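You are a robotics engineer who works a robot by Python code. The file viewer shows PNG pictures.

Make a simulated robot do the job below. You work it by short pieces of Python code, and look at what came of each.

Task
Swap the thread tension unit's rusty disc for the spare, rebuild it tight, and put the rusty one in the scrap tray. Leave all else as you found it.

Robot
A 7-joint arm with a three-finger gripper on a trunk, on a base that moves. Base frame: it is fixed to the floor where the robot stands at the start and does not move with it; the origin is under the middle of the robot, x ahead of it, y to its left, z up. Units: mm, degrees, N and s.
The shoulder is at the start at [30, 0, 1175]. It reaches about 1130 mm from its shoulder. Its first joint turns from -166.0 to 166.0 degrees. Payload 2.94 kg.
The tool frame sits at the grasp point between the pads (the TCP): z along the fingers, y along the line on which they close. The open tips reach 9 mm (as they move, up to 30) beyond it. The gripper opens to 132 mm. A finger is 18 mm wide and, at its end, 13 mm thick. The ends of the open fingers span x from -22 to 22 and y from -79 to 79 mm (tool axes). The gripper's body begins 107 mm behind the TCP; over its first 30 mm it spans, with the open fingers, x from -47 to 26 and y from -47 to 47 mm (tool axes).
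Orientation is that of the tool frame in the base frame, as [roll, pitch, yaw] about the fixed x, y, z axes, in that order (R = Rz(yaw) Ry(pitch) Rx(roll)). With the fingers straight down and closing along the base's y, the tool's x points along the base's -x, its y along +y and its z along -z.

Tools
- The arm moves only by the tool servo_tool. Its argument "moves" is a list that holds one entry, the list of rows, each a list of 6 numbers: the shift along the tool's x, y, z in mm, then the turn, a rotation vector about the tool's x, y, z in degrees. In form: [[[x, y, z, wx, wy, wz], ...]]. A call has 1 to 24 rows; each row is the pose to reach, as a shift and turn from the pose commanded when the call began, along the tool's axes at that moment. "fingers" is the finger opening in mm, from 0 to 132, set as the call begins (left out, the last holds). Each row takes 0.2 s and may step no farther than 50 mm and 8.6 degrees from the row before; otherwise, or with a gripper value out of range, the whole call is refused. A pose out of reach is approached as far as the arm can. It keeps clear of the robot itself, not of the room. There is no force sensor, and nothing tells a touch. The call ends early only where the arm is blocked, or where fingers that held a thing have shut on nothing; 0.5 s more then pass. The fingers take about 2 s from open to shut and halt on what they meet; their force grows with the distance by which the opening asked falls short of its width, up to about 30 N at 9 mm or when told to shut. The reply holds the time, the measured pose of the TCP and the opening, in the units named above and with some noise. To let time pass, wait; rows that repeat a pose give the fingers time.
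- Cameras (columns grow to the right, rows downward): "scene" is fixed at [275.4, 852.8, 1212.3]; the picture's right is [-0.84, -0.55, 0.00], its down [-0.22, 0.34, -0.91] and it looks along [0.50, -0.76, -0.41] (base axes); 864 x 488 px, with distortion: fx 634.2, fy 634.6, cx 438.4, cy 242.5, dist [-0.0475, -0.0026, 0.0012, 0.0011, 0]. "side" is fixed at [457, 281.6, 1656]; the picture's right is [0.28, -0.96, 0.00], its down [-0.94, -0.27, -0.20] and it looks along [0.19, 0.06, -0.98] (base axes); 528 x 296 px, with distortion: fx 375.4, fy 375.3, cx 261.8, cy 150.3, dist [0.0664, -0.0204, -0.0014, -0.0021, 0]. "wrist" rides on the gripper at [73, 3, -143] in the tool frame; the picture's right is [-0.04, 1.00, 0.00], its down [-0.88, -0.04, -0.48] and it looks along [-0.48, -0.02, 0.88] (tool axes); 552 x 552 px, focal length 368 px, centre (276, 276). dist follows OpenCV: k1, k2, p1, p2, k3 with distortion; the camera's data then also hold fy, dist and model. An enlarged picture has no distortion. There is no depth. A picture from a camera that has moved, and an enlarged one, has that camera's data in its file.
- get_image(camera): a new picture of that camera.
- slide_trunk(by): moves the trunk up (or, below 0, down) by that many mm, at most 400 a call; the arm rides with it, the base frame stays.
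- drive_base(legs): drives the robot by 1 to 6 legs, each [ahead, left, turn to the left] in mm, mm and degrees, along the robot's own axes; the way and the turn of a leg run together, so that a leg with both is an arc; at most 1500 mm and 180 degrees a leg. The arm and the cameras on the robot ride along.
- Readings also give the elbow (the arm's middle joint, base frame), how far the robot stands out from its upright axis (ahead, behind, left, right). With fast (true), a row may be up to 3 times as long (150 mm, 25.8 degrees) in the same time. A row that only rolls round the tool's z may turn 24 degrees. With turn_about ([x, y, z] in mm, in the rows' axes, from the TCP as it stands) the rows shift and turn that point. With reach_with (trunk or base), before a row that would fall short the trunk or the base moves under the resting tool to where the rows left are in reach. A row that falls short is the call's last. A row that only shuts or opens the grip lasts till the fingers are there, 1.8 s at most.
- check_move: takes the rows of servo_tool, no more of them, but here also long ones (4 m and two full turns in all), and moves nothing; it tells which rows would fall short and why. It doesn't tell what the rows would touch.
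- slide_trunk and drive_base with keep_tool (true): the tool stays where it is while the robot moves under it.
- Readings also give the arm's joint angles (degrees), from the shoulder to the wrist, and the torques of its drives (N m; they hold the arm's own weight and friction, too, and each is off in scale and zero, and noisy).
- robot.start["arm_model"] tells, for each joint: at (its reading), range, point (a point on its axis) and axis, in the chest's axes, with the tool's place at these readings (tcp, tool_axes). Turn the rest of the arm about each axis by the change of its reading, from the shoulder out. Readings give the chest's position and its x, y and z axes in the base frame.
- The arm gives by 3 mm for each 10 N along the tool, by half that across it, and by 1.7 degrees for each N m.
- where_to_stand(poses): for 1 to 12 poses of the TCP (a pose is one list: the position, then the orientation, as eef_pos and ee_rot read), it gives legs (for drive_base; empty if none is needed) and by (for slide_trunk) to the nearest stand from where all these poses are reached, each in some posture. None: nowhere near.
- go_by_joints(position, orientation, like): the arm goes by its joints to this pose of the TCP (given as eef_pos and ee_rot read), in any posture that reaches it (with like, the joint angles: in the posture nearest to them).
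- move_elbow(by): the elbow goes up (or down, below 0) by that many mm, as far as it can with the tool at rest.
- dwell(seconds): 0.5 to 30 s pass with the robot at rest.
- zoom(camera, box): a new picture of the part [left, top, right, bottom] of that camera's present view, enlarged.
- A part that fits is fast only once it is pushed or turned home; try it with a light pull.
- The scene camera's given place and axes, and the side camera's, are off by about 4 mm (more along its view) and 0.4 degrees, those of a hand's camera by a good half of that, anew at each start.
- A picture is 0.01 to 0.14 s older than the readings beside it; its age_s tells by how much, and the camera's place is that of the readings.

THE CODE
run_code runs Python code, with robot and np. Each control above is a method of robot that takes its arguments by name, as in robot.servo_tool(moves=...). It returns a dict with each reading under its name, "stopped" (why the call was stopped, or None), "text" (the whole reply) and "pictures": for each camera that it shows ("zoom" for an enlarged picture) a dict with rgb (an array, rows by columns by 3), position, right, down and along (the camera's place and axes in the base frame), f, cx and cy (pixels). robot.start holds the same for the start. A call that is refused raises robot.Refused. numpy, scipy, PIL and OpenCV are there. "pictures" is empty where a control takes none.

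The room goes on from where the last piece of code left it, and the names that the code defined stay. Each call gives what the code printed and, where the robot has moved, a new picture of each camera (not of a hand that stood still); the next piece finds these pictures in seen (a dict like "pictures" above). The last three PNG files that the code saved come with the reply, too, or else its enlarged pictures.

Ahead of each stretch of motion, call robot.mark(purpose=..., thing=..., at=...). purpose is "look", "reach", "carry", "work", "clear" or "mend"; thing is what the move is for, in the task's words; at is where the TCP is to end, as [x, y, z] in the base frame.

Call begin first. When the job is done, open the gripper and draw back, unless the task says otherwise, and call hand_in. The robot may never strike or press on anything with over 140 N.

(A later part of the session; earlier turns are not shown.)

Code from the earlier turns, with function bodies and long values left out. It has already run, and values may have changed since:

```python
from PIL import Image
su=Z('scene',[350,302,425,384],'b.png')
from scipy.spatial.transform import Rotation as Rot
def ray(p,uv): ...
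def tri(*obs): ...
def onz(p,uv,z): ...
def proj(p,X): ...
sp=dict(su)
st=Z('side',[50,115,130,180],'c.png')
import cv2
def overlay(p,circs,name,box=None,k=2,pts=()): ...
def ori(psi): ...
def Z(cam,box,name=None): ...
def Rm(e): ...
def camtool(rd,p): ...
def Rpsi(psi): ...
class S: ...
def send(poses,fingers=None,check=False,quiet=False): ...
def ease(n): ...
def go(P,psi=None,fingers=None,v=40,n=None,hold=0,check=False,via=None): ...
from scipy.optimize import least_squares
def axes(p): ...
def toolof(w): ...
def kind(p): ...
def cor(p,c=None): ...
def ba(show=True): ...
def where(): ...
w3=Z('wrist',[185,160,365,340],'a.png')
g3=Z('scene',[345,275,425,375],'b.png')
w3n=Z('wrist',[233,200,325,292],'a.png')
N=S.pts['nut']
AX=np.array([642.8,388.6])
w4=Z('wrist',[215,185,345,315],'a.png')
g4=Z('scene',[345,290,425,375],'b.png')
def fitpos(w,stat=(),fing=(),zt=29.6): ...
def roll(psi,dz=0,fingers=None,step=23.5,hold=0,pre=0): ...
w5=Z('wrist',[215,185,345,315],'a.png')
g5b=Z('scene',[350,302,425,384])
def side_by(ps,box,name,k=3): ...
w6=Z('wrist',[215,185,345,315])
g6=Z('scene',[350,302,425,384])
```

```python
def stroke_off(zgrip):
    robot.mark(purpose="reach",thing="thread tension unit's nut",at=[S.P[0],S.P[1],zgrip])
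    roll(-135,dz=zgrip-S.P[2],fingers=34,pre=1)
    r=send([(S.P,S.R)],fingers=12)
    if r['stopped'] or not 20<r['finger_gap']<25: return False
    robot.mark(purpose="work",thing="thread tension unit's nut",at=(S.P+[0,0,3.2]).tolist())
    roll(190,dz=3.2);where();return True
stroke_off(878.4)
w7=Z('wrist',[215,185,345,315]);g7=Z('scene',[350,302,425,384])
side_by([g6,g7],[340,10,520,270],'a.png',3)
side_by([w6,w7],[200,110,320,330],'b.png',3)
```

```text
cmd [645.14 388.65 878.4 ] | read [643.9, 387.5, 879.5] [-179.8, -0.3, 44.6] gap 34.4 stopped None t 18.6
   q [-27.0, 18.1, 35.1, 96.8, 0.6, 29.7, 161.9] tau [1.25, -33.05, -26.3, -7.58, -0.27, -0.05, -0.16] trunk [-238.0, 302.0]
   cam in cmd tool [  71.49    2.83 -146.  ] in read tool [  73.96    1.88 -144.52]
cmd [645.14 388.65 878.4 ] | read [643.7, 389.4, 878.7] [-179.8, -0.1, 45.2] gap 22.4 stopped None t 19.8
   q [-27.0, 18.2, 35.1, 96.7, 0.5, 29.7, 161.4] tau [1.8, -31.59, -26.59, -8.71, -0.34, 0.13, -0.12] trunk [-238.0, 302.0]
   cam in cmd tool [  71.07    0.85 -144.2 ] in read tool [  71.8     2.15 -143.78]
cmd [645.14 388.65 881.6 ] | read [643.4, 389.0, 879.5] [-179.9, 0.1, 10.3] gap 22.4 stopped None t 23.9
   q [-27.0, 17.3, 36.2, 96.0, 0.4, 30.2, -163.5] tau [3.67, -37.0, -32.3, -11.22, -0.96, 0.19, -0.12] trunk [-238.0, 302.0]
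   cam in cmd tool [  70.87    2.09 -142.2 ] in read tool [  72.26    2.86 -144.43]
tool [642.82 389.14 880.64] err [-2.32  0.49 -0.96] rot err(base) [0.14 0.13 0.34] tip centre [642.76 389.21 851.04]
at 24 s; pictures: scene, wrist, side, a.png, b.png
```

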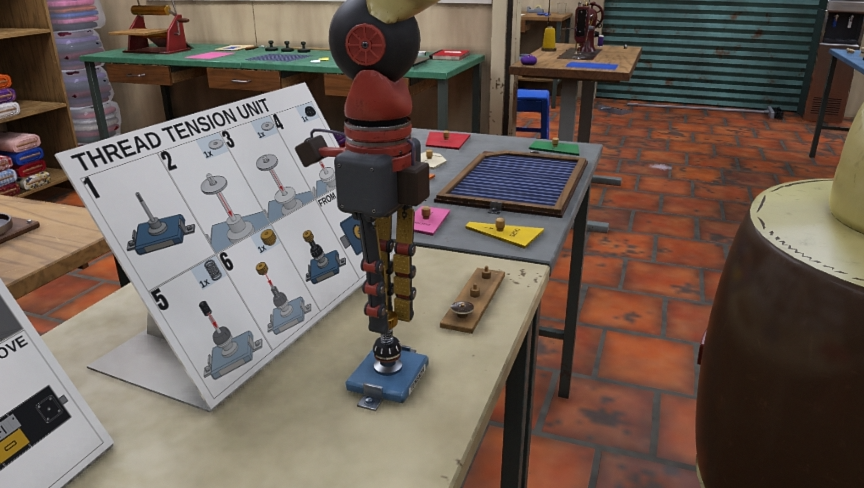

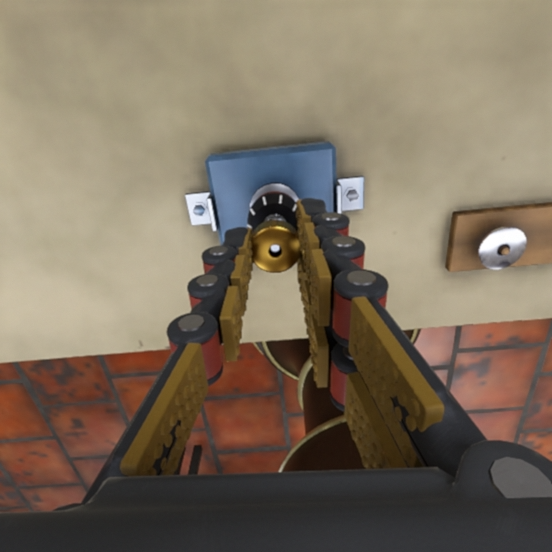

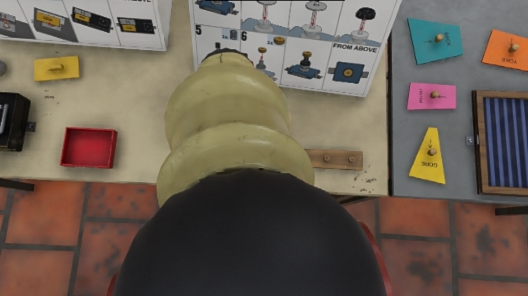

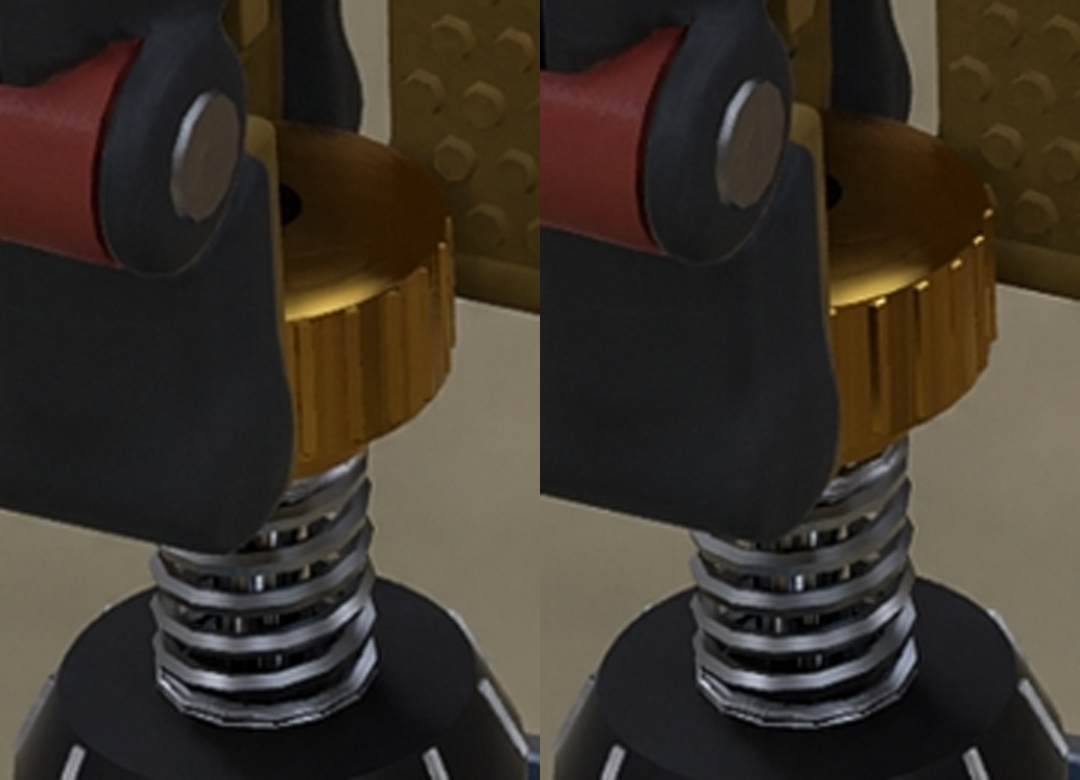

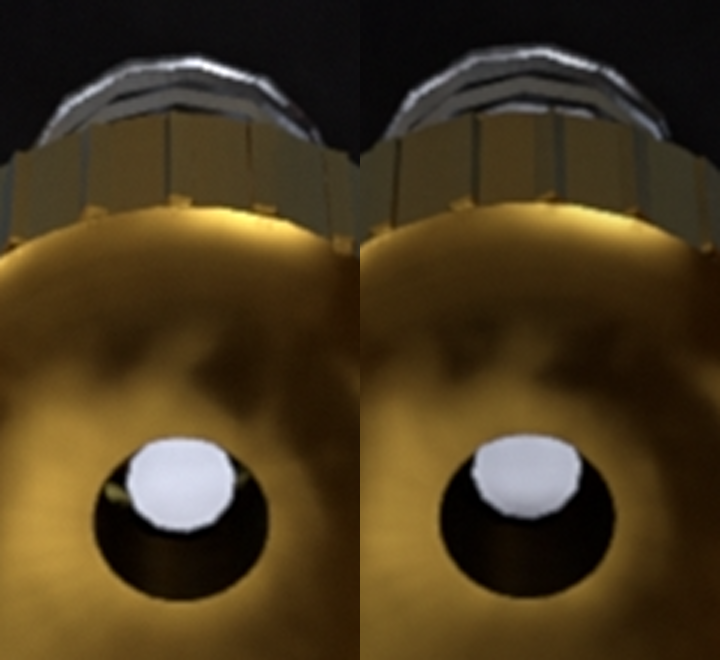

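```python
stroke_off(879.3)
w8=Z('wrist',[215,185,345,315]);g8=Z('scene',[350,302,425,384])
side_by([g7,g8],[340,10,520,270],'a.png',3)
side_by([w7,w8],[200,100,320,330],'b.png',3)
```

```text
cmd [645.14 388.65 879.3 ] | read [643.2, 388.3, 881.4] [-179.8, 0.1, 44.9] gap 33.5 stopped None t 28.7
   q [-26.9, 17.2, 36.4, 95.7, 0.6, 30.5, 161.7] tau [1.49, -32.08, -27.73, -7.8, -0.19, 0.2, -0.18] trunk [-238.0, 302.0]
   cam in cmd tool [  71.35    2.13 -145.4 ] in read tool [  72.73    2.62 -143.44]
cmd [645.14 388.65 879.3 ] | read [642.6, 388.3, 881.9] [-179.6, 0.1, 44.9] gap 22.6 stopped None t 29.6
   q [-27.0, 18.6, 34.1, 97.2, 0.7, 30.1, 161.6] tau [4.28, -32.59, -28.04, -9.08, -0.84, -0.16, -0.16] trunk [-238.0, 302.0]
   cam in cmd tool [  71.07    1.7  -143.6 ] in read tool [  72.87    2.14 -141.15]
cmd [645.14 388.65 882.5 ] | read [643.5, 389.4, 881.7] [-179.8, 0.3, 10.3] gap 22.6 stopped None t 33.6
   q [-27.0, 17.6, 35.5, 96.4, 0.7, 30.4, -163.9] tau [6.64, -34.71, -29.74, -8.08, -1.51, 0.33, -0.04] trunk [-238.0, 302.0]
   cam in cmd tool [  70.76    1.56 -142.4 ] in read tool [  71.48    2.46 -143.59]
tool [642.08 389.93 882.  ] err [-3.07  1.28 -0.5 ] rot err(base) [0.22 0.34 0.25] tip centre [641.9  390.04 852.4 ]
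at 34 s; pictures: scene, wrist, side, a.png, b.png
```

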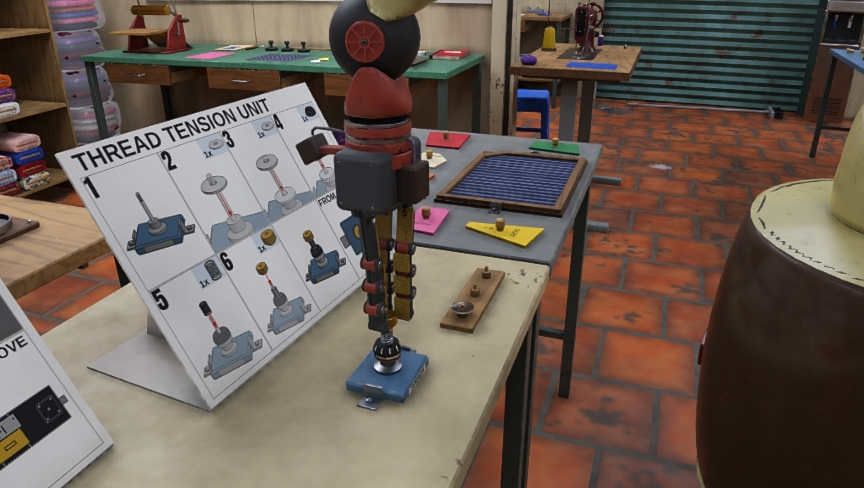

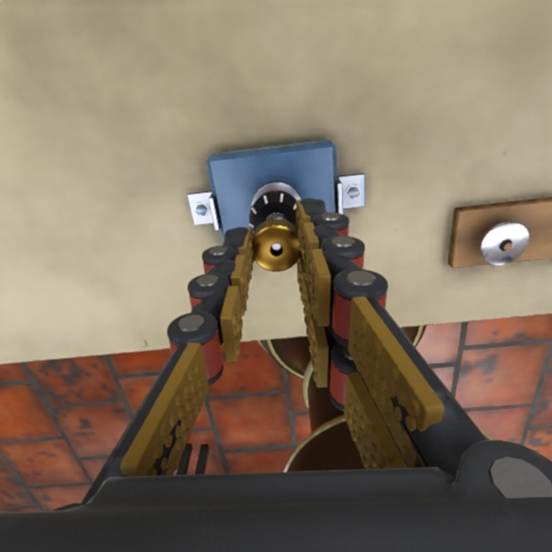

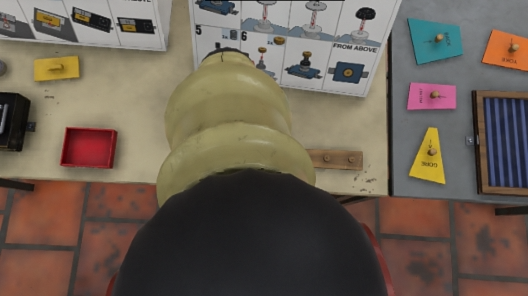

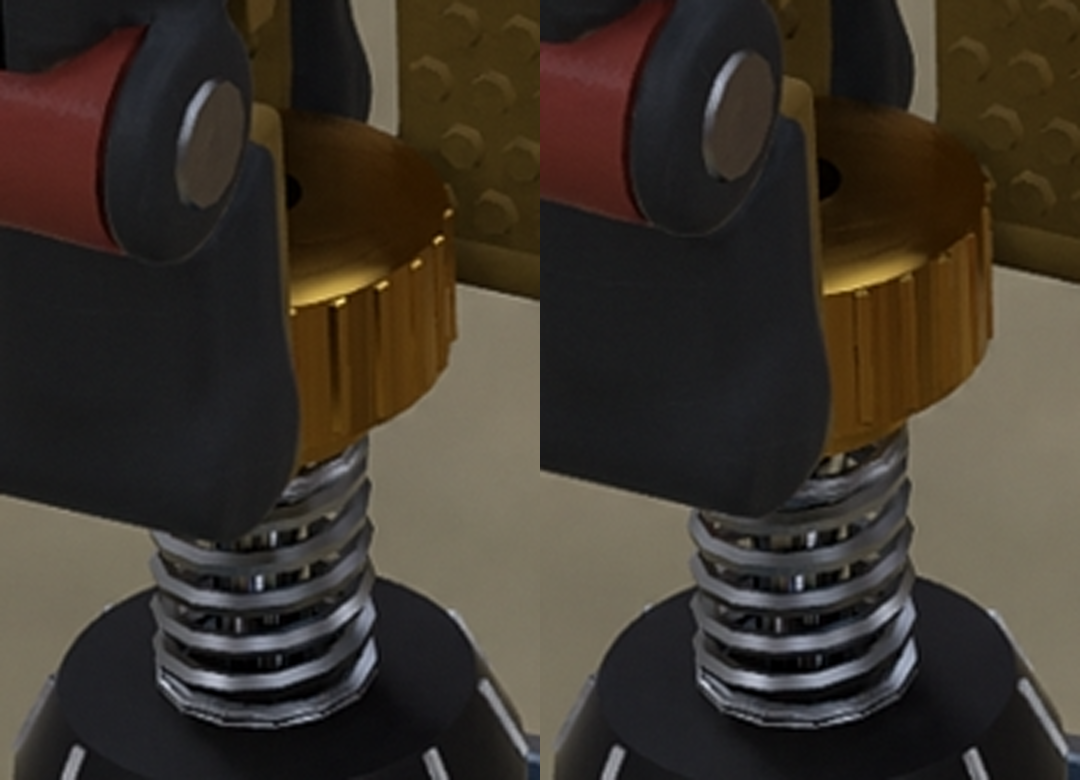

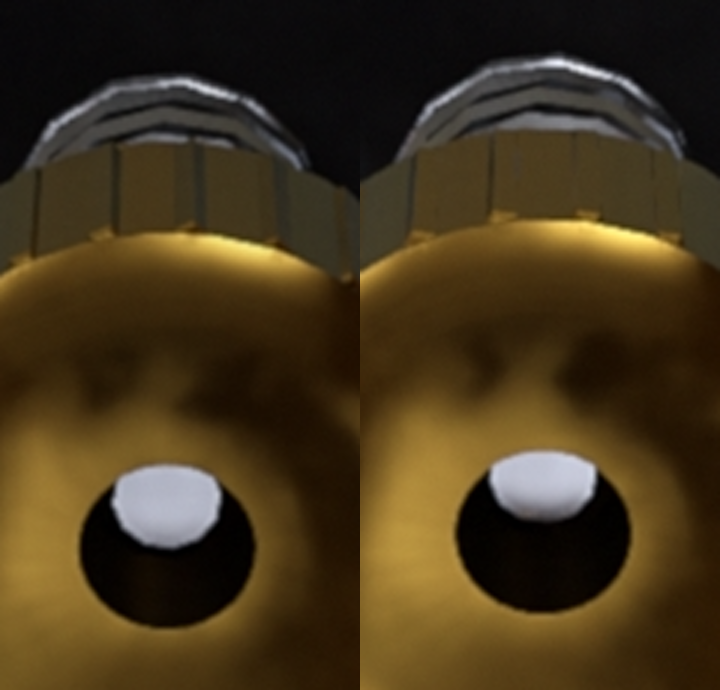

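```python
robot.mark(purpose="work",thing="thread tension unit's nut",at=(S.P+[0,0,2]).tolist())
r=go(S.P+[0,0,2],n=2);where()
w9=Z('wrist',[215,185,345,315]);g9=Z('scene',[350,302,425,384])
side_by([g8,g9],[340,10,520,270],'a.png',3)
side_by([w8,w9],[200,100,320,330],'b.png',3)
```

```text
cmd [645.14 388.65 884.5 ] | read [643.4, 389.4, 881.7] [-179.8, 0.2, 10.3] gap 22.6 stopped None t 34.1
   q [-27.0, 17.4, 35.6, 96.6, 0.7, 30.2, -163.8] tau [6.68, -37.19, -30.26, -8.87, -1.75, 1.12, -0.09] trunk [-238.0, 302.0]
   cam in cmd tool [  70.05    1.54 -140.6 ] in read tool [  71.12    2.45 -143.66]
tool [641.52 389.84 882.12] err [-3.62  1.19 -2.38] rot err(base) [0.31 0.29 0.42] tip centre [641.37 390.   852.52]
at 34 s; pictures: scene, wrist, side, a.png, b.png
```

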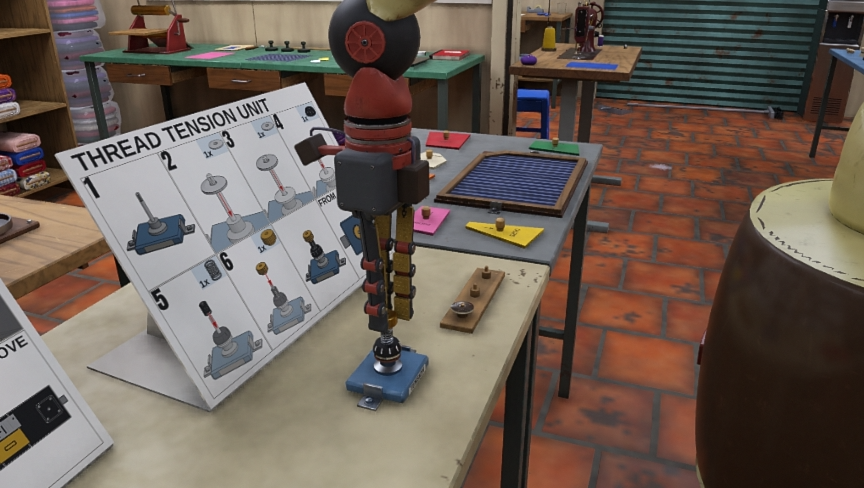

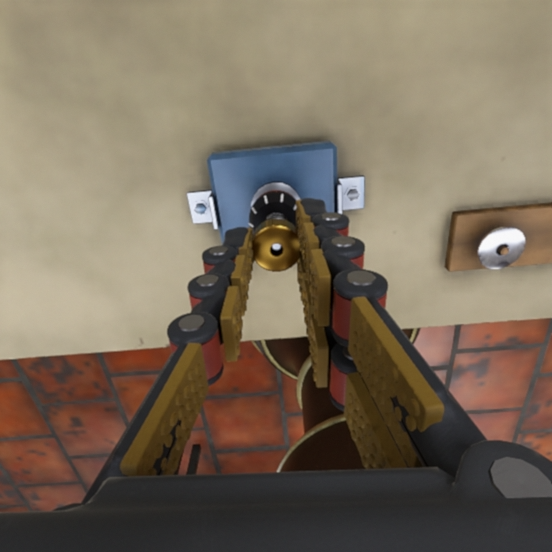

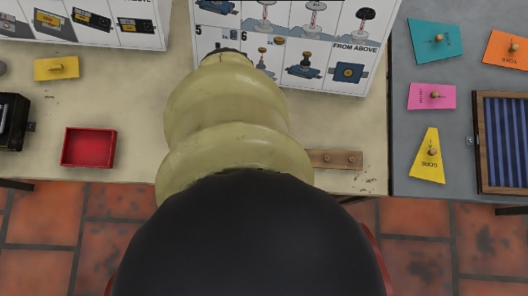

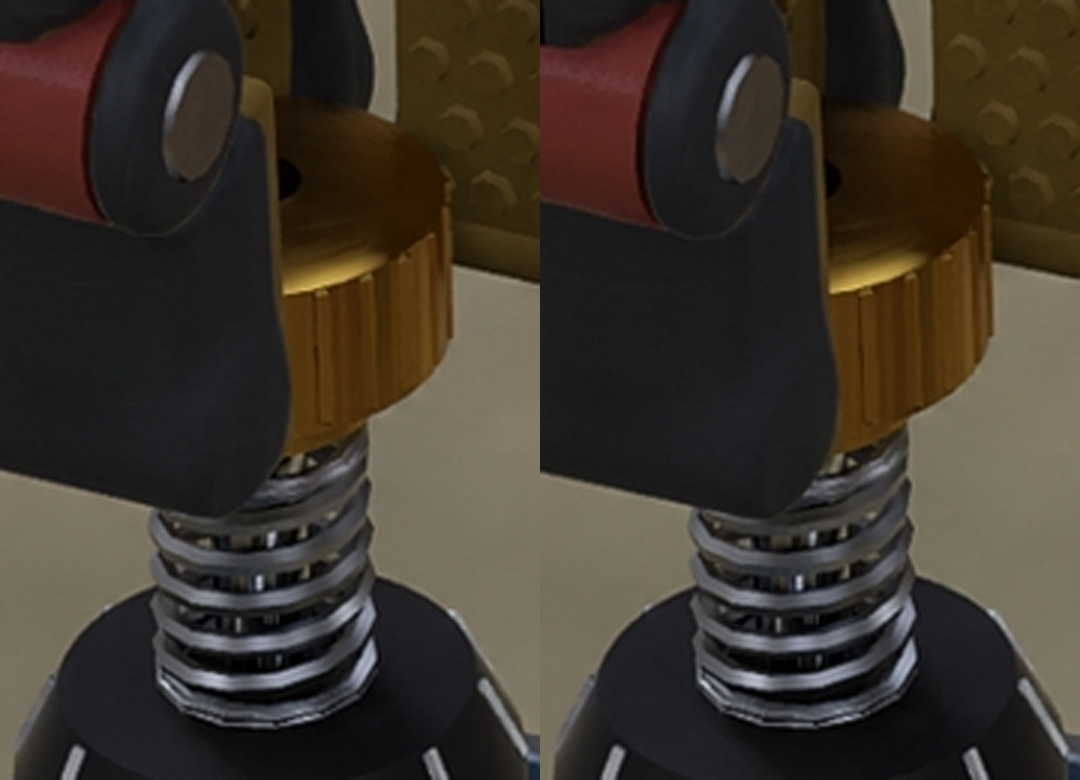

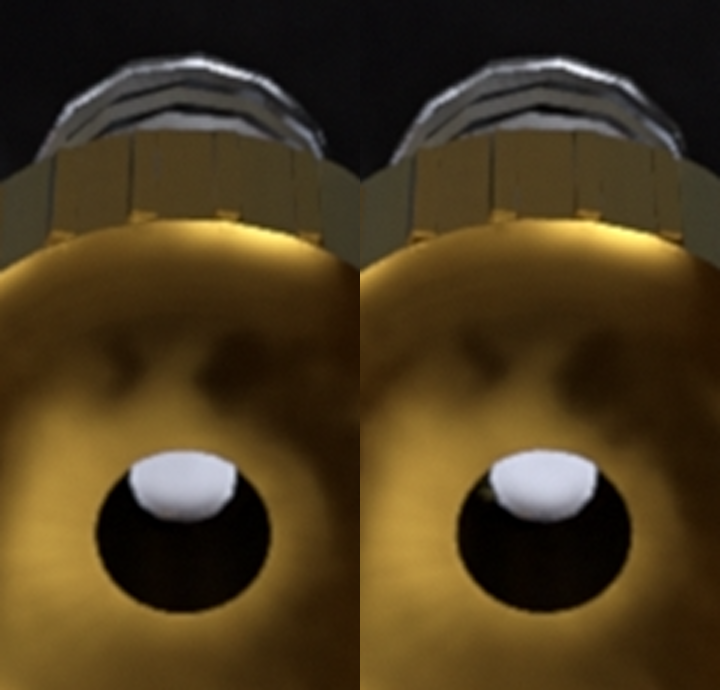

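```python
def stroke_off(zgrip,dz=4.0):
    robot.mark(purpose="reach",thing="thread tension unit's nut",at=[S.P[0],S.P[1],zgrip])
    roll(-135,dz=zgrip-S.P[2],fingers=34,pre=1);where()
    S.wopen=Z('wrist',[215,185,345,315])
    r=send([(S.P,S.R)],fingers=12)
    if r['stopped'] or not 20<r['finger_gap']<25: return False
    robot.mark(purpose="work",thing="thread tension unit's nut",at=(S.P+[0,0,dz]).tolist())
    roll(190,dz=dz);where();return True
stroke_off(879.8)
w10=Z('wrist',[215,185,345,315]);g10=Z('scene',[350,302,425,384])
side_by([g9,g10],[340,0,520,270],'a.png',3)
side_by([w9,S.wopen,w10],[200,100,320,330],'b.png',3)
```

```text
cmd [645.14 388.65 879.8 ] | read [644.5, 388.8, 880.7] [-179.8, 0.0, 45.0] gap 34.4 stopped None t 38.8
   q [-27.0, 17.6, 35.8, 96.0, 0.3, 30.3, 161.9] tau [1.92, -31.76, -27.44, -8.91, -0.24, 0.29, -0.08] trunk [-238.0, 302.0]
   cam in cmd tool [  71.35    1.84 -144.7 ] in read tool [  71.7     1.9  -143.81]
tool [642.59 388.81 881.34] err [-2.56  0.16  1.54] rot err(base) [ 0.13  0.27 -0.05] tip centre [642.45 388.88 851.74]
cmd [645.14 388.65 879.8 ] | read [642.3, 389.0, 881.7] [-179.7, 0.1, 45.1] gap 22.7 stopped None t 40.0
   q [-27.0, 17.6, 35.8, 96.1, 0.6, 30.4, 161.6] tau [4.95, -32.48, -27.86, -9.05, -1.11, -0.18, -0.23] trunk [-238.0, 302.0]
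   cam in cmd tool [  72.13    1.21 -143.5 ] in read tool [  73.64    2.85 -141.75]
cmd [645.14 388.65 883.8 ] | read [643.1, 389.3, 884.4] [-179.6, 0.2, 10.5] gap 22.4 stopped None t 44.1
   q [-26.9, 16.5, 36.8, 95.6, 0.8, 30.7, -164.2] tau [3.35, -31.04, -26.24, -6.35, -1.06, 0.74, -0.17] trunk [-238.0, 302.0]
   cam in cmd tool [  70.26    2.69 -144.9 ] in read tool [  71.62    3.31 -144.58]
tool [642.16 388.86 885.59] err [-2.99  0.21  1.79] rot err(base) [0.38 0.2  0.48] tip centre [642.05 389.06 855.99]
at 44 s; pictures: scene, wrist, side, a.png, b.png
```

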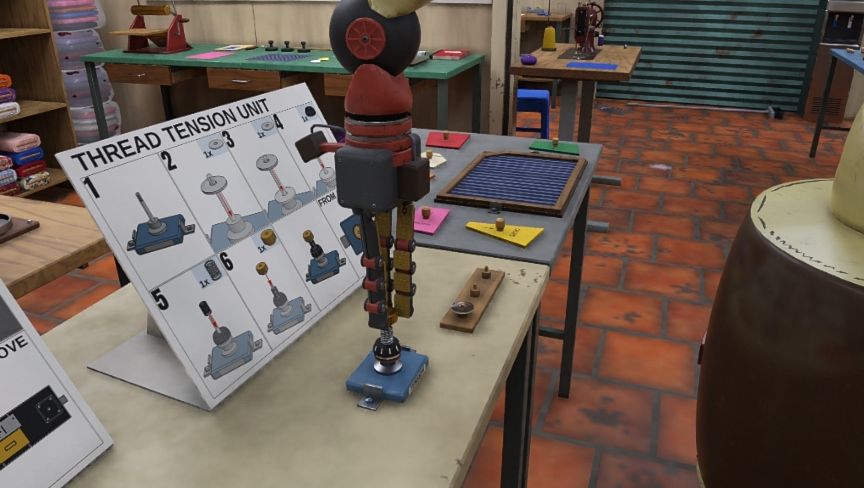

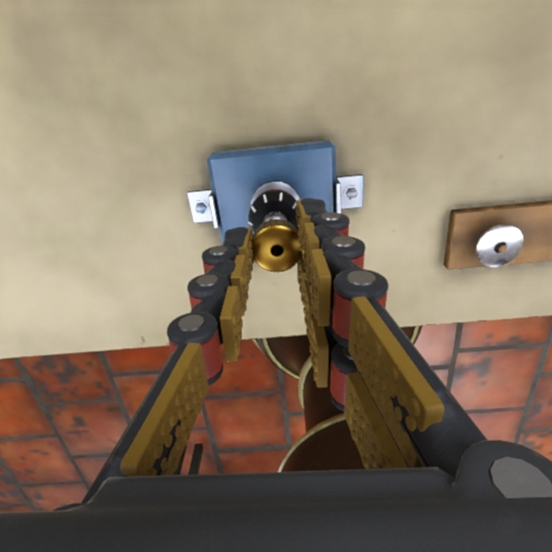

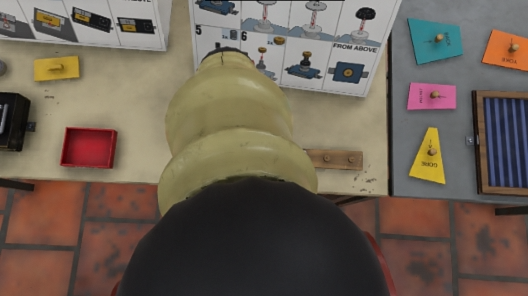

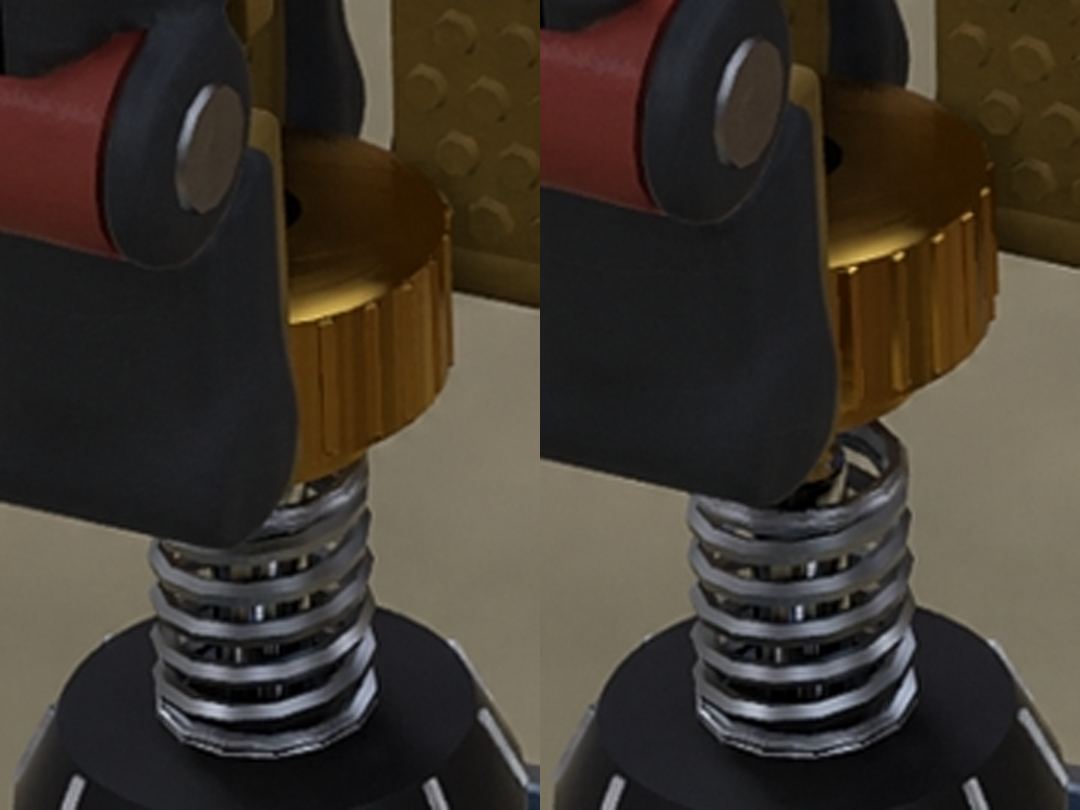

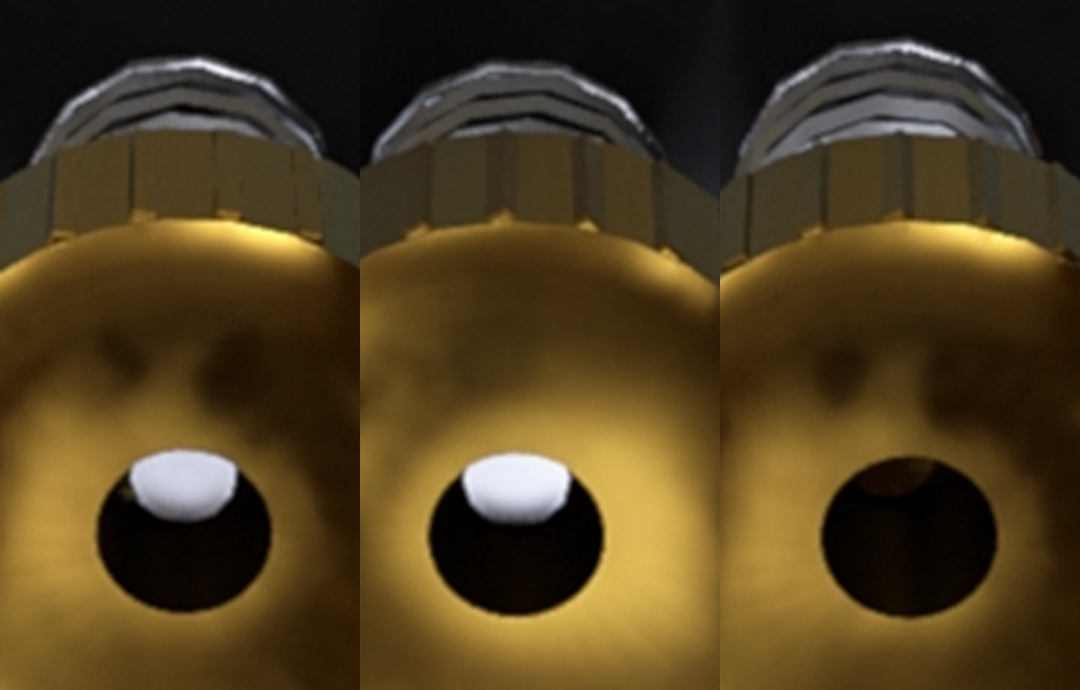

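```python
def zat(p,uv,ax,r):
    o,d=ray(cor(p),uv);h=d[:2]/np.linalg.norm(d[:2]);v=np.array(ax[:2])-o[:2]
    al=v@h;lat=v@[-h[1],h[0]];t=(al-np.sign(r)*np.sqrt(max(r*r-lat*lat,0)))/np.linalg.norm(d[:2]);return round(float(o[2]+t*d[2]),2),round(float(lat),2)
k=lambda u,v:(280+(u+.5)/2.5-.5,30+(v+.5)/2.5-.5)
print('nut top',zat(su,(422,83),AX,0),'collar',zat(su,k(368,365),AX,6.5),'knurl bot',zat(su,k(366,349),AX,12.2))
print('spring bot',zat(su,k(372,558),AX,6.8),'dial top',zat(su,k(374,611),AX,12.8),'dial bot',zat(su,k(378,752),AX,16))
print('up disc rim bottom',zat(su,k(380,776),AX,15),'low rim top',zat(su,k(380,797),AX,15),'low rim bottom',zat(su,k(381,820),AX,15),'flange',zat(su,k(385,972),AX,16))
print('table',zat(sp,(270,391),S.pts['b0'],0),zat(sp,(444,423),S.pts['b1'],0),zat(sp,(621,112),S.pts['b2'],0))
print('peg1 shoulder',zat(sp,(459,198),S.pts['peg1'],6.7),'top',zat(sp,(459,155),S.pts['peg1'],0),'spare rim',zat(sp,(391,310),S.pts['peg0'],15),zat(sp,(391,318),S.pts['peg0'],15))
print('nut top now',zat(g10,(421,51),AX,0))
im=st['rgb'][222:252,170:320];Image.fromarray(cv2.resize(cv2.warpAffine(np.ascontiguousarray(im),np.float32([[1,0,0],[-0.055,1,4]]),(150,30),flags=cv2.INTER_CUBIC),None,fx=5,fy=16,interpolation=cv2.INTER_CUBIC)).save('a.png')
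```

```text
nut top (860.29, -0.18) collar (844.47, 0.04) knurl bot (849.41, -0.06)
spring bot (827.95, -0.24) dial top (827.28, -0.25) dial bot (817.11, -0.37)
up disc rim bottom (814.3, -0.29) low rim top (812.45, -0.36) low rim bottom (810.41, -0.35) flange (797.55, -0.51)
table (779.64, 0.3) (780.04, 0.36) (780.16, 0.47)
peg1 shoulder (796.19, 0.1) top (804.98, -0.19) spare rim (800.37, 0.18) (798.19, 0.21)
nut top now (867.04, -0.13)
at 44 s; pictures: a.png
```

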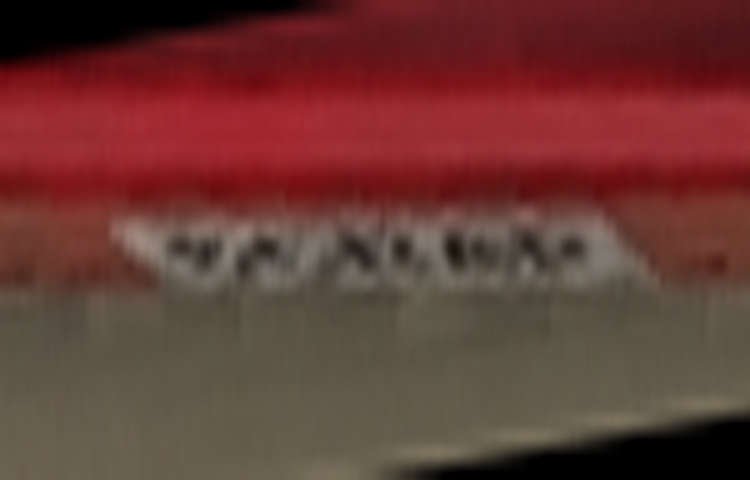

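```python
def carry(P,psi=None,zc=None,zs=None,ze=None,fingers=None,vup=12,v=38,vend=5,pre=0,check=False):
    """straight up to zs, arch over at zc, straight down from ze to P; the turn runs while the hand is above zs/ze"""
    P=np.array(P,float);psi=S.psi if psi is None else psi;A=S.P.copy()
    zs=max(A[2],zs if zs is not None else A[2]);ze=max(P[2],ze if ze is not None else P[2]);zc=max(zc or 0,zs,ze)
    out=[(A.copy(),Rpsi(S.psi))]*pre
    if zs>A[2]+.1:
        n=int(np.ceil((zs-A[2])/vup));out+=[(np.r_[A[:2],A[2]+(zs-A[2])*t**1.3],Rpsi(S.psi)) for t in np.arange(1,n+1)/n]
    a,b=np.r_[A[:2],zs],np.r_[P[:2],ze];D=np.linalg.norm(b[:2]-a[:2]);u=np.r_[(b[:2]-a[:2])/max(D,1e-6),0];m=min(35,D/2)
    a1,b1=np.r_[A[:2],zc],np.r_[P[:2],zc];ts=np.linspace(0,1,12)
    pts=np.array([(1-t)**2*a+2*t*(1-t)*a1+t*t*(a1+u*m) for t in ts]+[(1-t)**2*(b1-u*m)+2*t*(1-t)*b1+t*t*b for t in ts])
    s=np.r_[0,np.cumsum(np.linalg.norm(np.diff(pts,axis=0),axis=1))];L=s[-1]
    n=int(max(2,np.ceil(1.25*L/v),np.ceil(1.25*abs(psi-S.psi)/8.4)))
    out+=[(np.array([np.interp(e*L,s,pts[:,k]) for k in range(3)]),Rpsi(S.psi+e*(psi-S.psi))) for e in ease(n)]
    if ze>P[2]+.1:
        steps=[vend]
        while sum(steps)<ze-P[2]: steps.append(min(steps[-1]*1.7,24))
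        steps=np.array(steps[::-1]);steps*=(ze-P[2])/steps.sum()
        out+=[(np.r_[P[:2],ze-c],Rpsi(psi)) for c in np.cumsum(steps)]
    r=send(out,fingers,check)
    if not check: S.psi=psi
    return r
def scene_px(X):
    q=cor(su);v=np.array(X,float)-q['position'];x,y=v@q['right']/(v@q['along']),v@q['down']/(v@q['along']);r2=x*x+y*y;f=1-.0475*r2-.0026*r2*r2
    return np.array([438.4+634.2*x*f,242.5+634.6*y*f])
def ZS(X,name=None,h=41):
    u,v=scene_px(X);v=min(v,487-h);return Z('scene',[u-h,v-h,u+h,v+h],name)
WB=[215,175,345,305]
NUTP=np.array([598,498,812.2])
robot.mark(purpose="carry",thing="thread tension unit's nut",at=NUTP.tolist())
r=carry(NUTP,129,zs=898,zc=908,ze=860,vup=6,vend=3.);where()
wn=Z('wrist',WB,'a.png');gn=ZS([596,498,795],'b.png')
```

```text
cmd [598.  498.  812.2] | read [597.9, 497.5, 813.9] [-179.9, 0.1, -50.9] gap 22.4 stopped None t 48.0
   q [-39.7, 25.7, 38.5, 89.3, 0.1, 26.2, -89.5] tau [2.0, -35.99, -27.7, -7.5, -0.19, 0.21, -0.22] trunk [-238.0, 302.0]
   cam in cmd tool [  71.71    4.41 -144.  ] in read tool [  71.12    3.89 -142.43]
tool [596.52 498.24 812.92] err [-1.48  0.24  0.72] rot err(base) [ 0.14 -0.16  0.1 ] tip centre [596.6  498.31 783.32]
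at 48 s; pictures: scene, wrist, side, a.png, b.png
```

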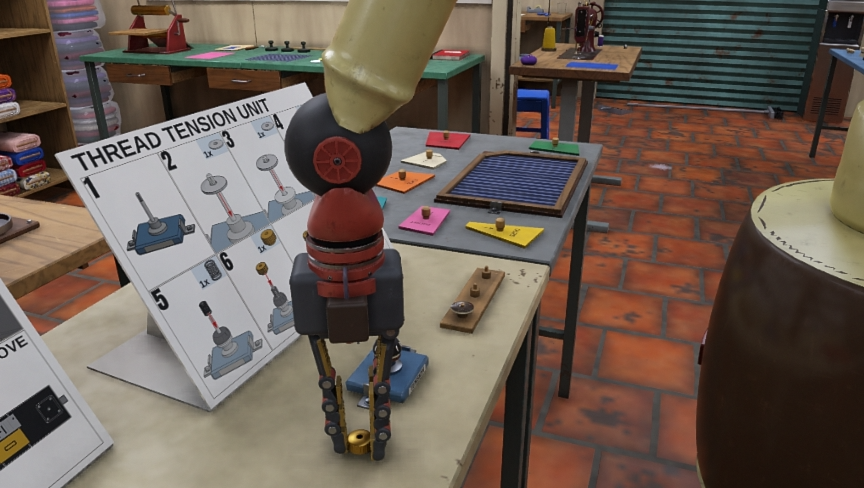

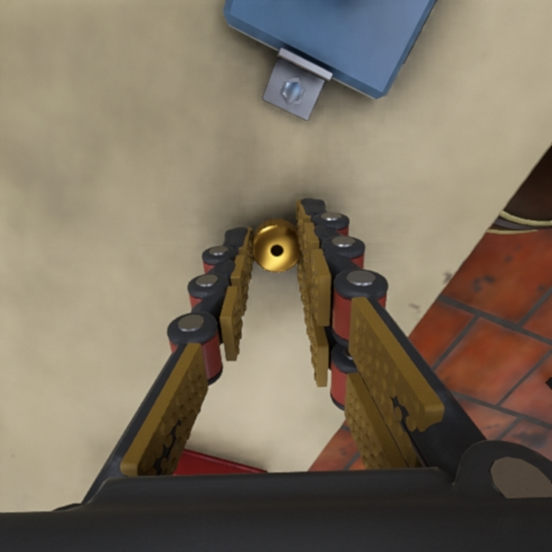

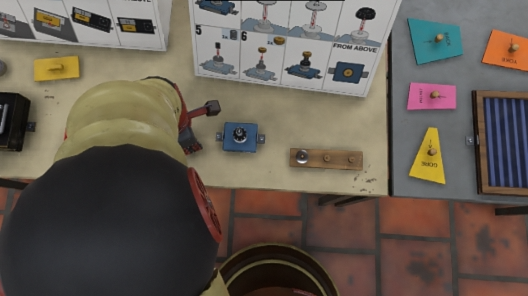

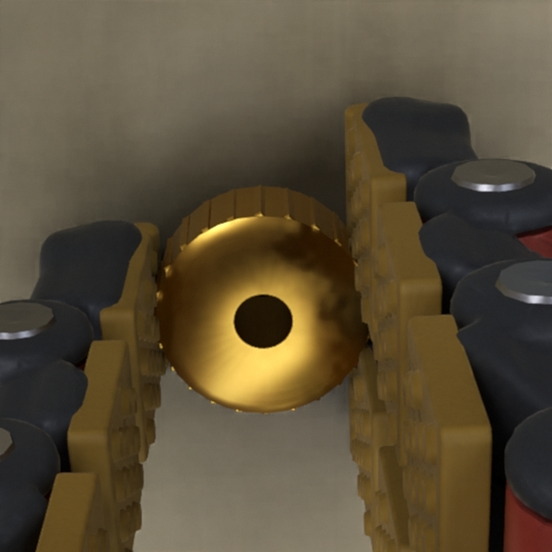

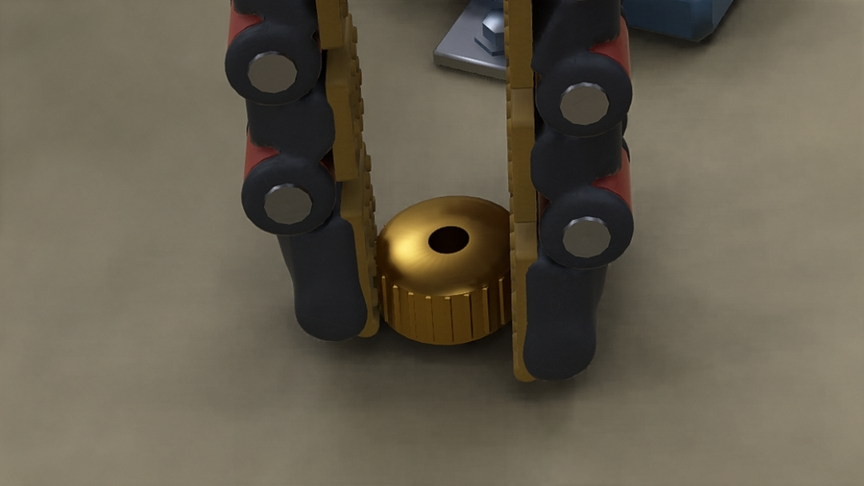

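```python
def T2(*obs): return tri(*[(cor(p),uv) for p,uv in obs])
print(T2((gn,(448.5,239.5)),(wn,(263,321))))
P,R=toolof(wn)
print(zat(gn,(448.5,239.5),P+R@[0.3,0.3,19],0))
o,d=ray(cor(wn),(263,321));o=R.T@(o-P);d=R.T@d
for z in (18,19,20): print(o+d*(z-o[2])/d[2])
print(S.r['joint torques'])
```

```text
(array([595.7 , 496.32, 794.86]), [0.88, 0.88])
(795.32, 2.53)
[ 0.96  1.02 18.  ]
[ 0.51  1.01 19.  ]
[ 0.06  1.   20.  ]
[2.0, -35.99, -27.7, -7.5, -0.19, 0.21, -0.22]
at 48 s; pictures: none, as the robot has not moved
```

```python
robot.mark(purpose="clear",thing="thread tension unit's nut",at=S.P.tolist())
r=send([(S.P,S.R)],fingers=33)
wn2=Z('wrist',WB);gn2=ZS([596,498,795],'c.png')
UC=np.array([644.6,389.2])
T=np.r_[UC,858.8]
robot.mark(purpose="reach",thing="thread tension unit's spring",at=T.tolist())
r=carry(T,129,zs=835,zc=915,ze=895,vup=14,vend=6.,check=True)
r=carry(T,129,zs=870,zc=912,ze=895,vup=22,vend=6.);where()
ws=Z('wrist',WB,'a.png');gs=ZS([643,389,835],'b.png')
```

```text
cmd [598.  498.  812.2] | read [598.0, 497.7, 814.3] [180.0, 0.1, -50.9] gap 32.6 stopped None t 48.9
   q [-39.7, 25.7, 38.4, 89.2, 0.1, 26.3, -89.4] tau [1.22, -34.27, -27.8, -7.73, -0.22, 0.18, -0.02] trunk [-238.0, 302.0]
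   cam in cmd tool [  71.6     4.06 -144.4 ] in read tool [  71.11    4.   -142.42]
every row is in reach
cmd [644.6 389.2 858.8] | read [642.1, 388.4, 858.9] [180.0, 0.1, -50.9] gap 32.6 stopped None t 52.0
   q [-27.2, 18.7, 38.1, 94.5, 0.1, 28.4, -102.0] tau [1.54, -32.08, -26.84, -7.3, -0.22, -0.01, -0.13] trunk [-238.0, 302.0]
   cam in cmd tool [  71.2     5.67 -144.1 ] in read tool [  71.89    3.35 -144.13]
tool [641.3  388.75 859.66] err [-3.3  -0.45  0.86] rot err(base) [ 0.07 -0.02  0.26] tip centre [641.31 388.79 830.06]
at 52 s; pictures: scene, wrist, side, c.png, a.png, b.png
```

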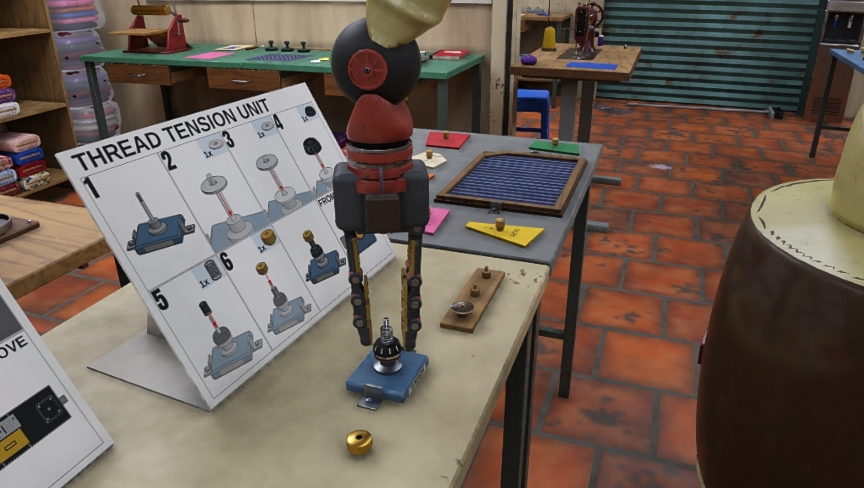

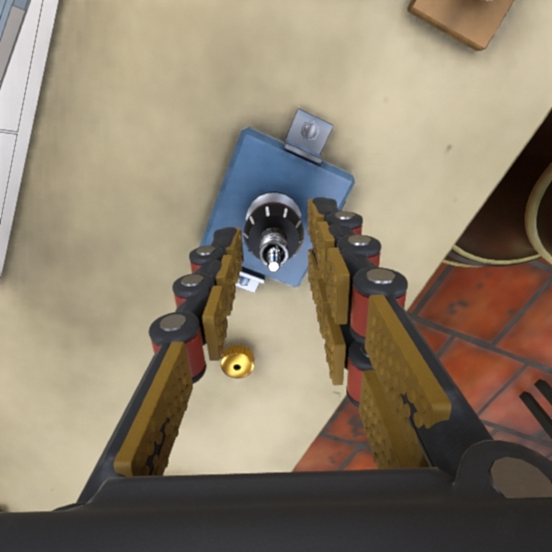

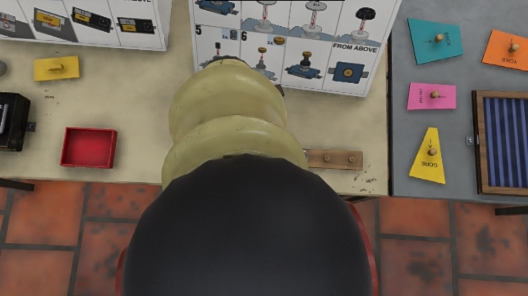

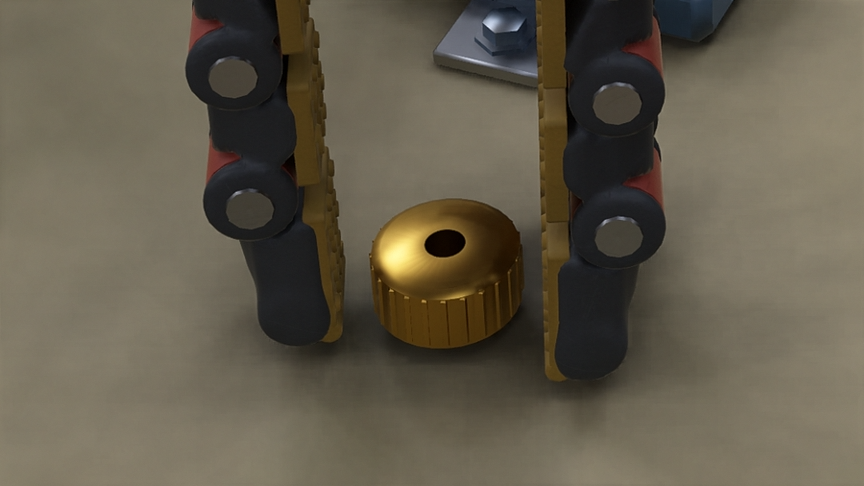

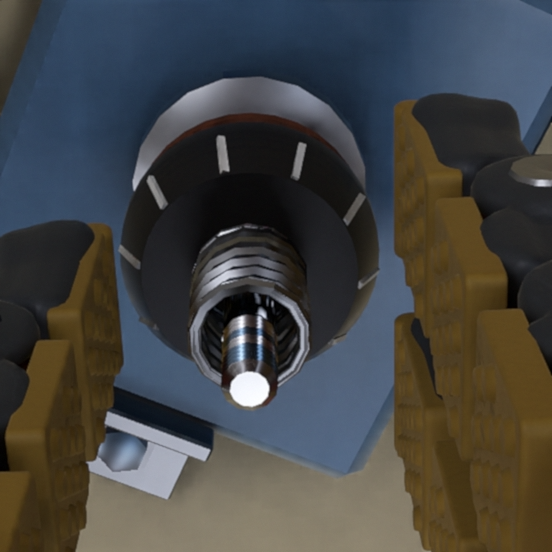

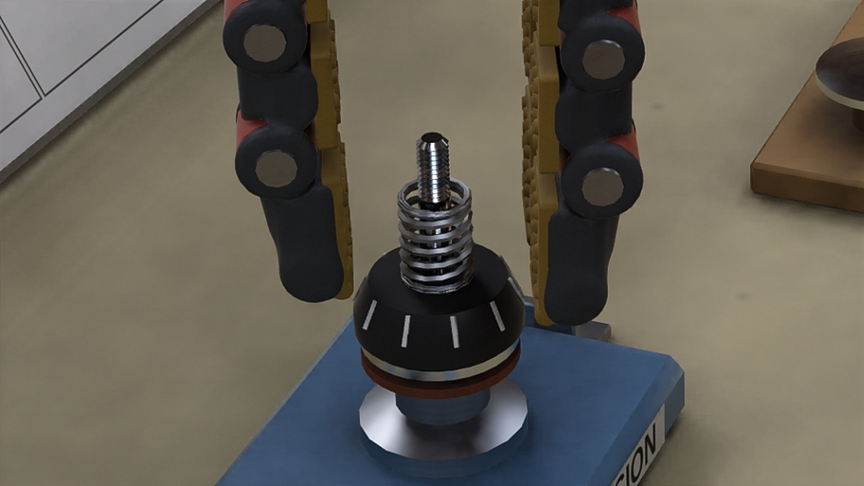

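```python
Cs=[camtool(r_,w_) for _,_,r_,w_ in S.log]
MT=np.mean([c[0] for c in Cs],axis=0)*.5+.5*np.array([73,3,-143]);MR=Rot.from_matrix([c[1] for c in Cs]).mean().as_matrix();print(MT,np.std([c[0] for c in Cs],axis=0))
wsN=Z('wrist',[191,321,283,413],'a.png');wsB=Z('wrist',[264,85,356,177],'b.png');wsC=Z('wrist',[400,0,520,120],'c.png')
gN=ZS([596,498,795])
```

```text
[  72.61    2.91 -143.25] [0.81 0.61 1.04]
at 52 s; pictures: a.png, b.png, c.png
```

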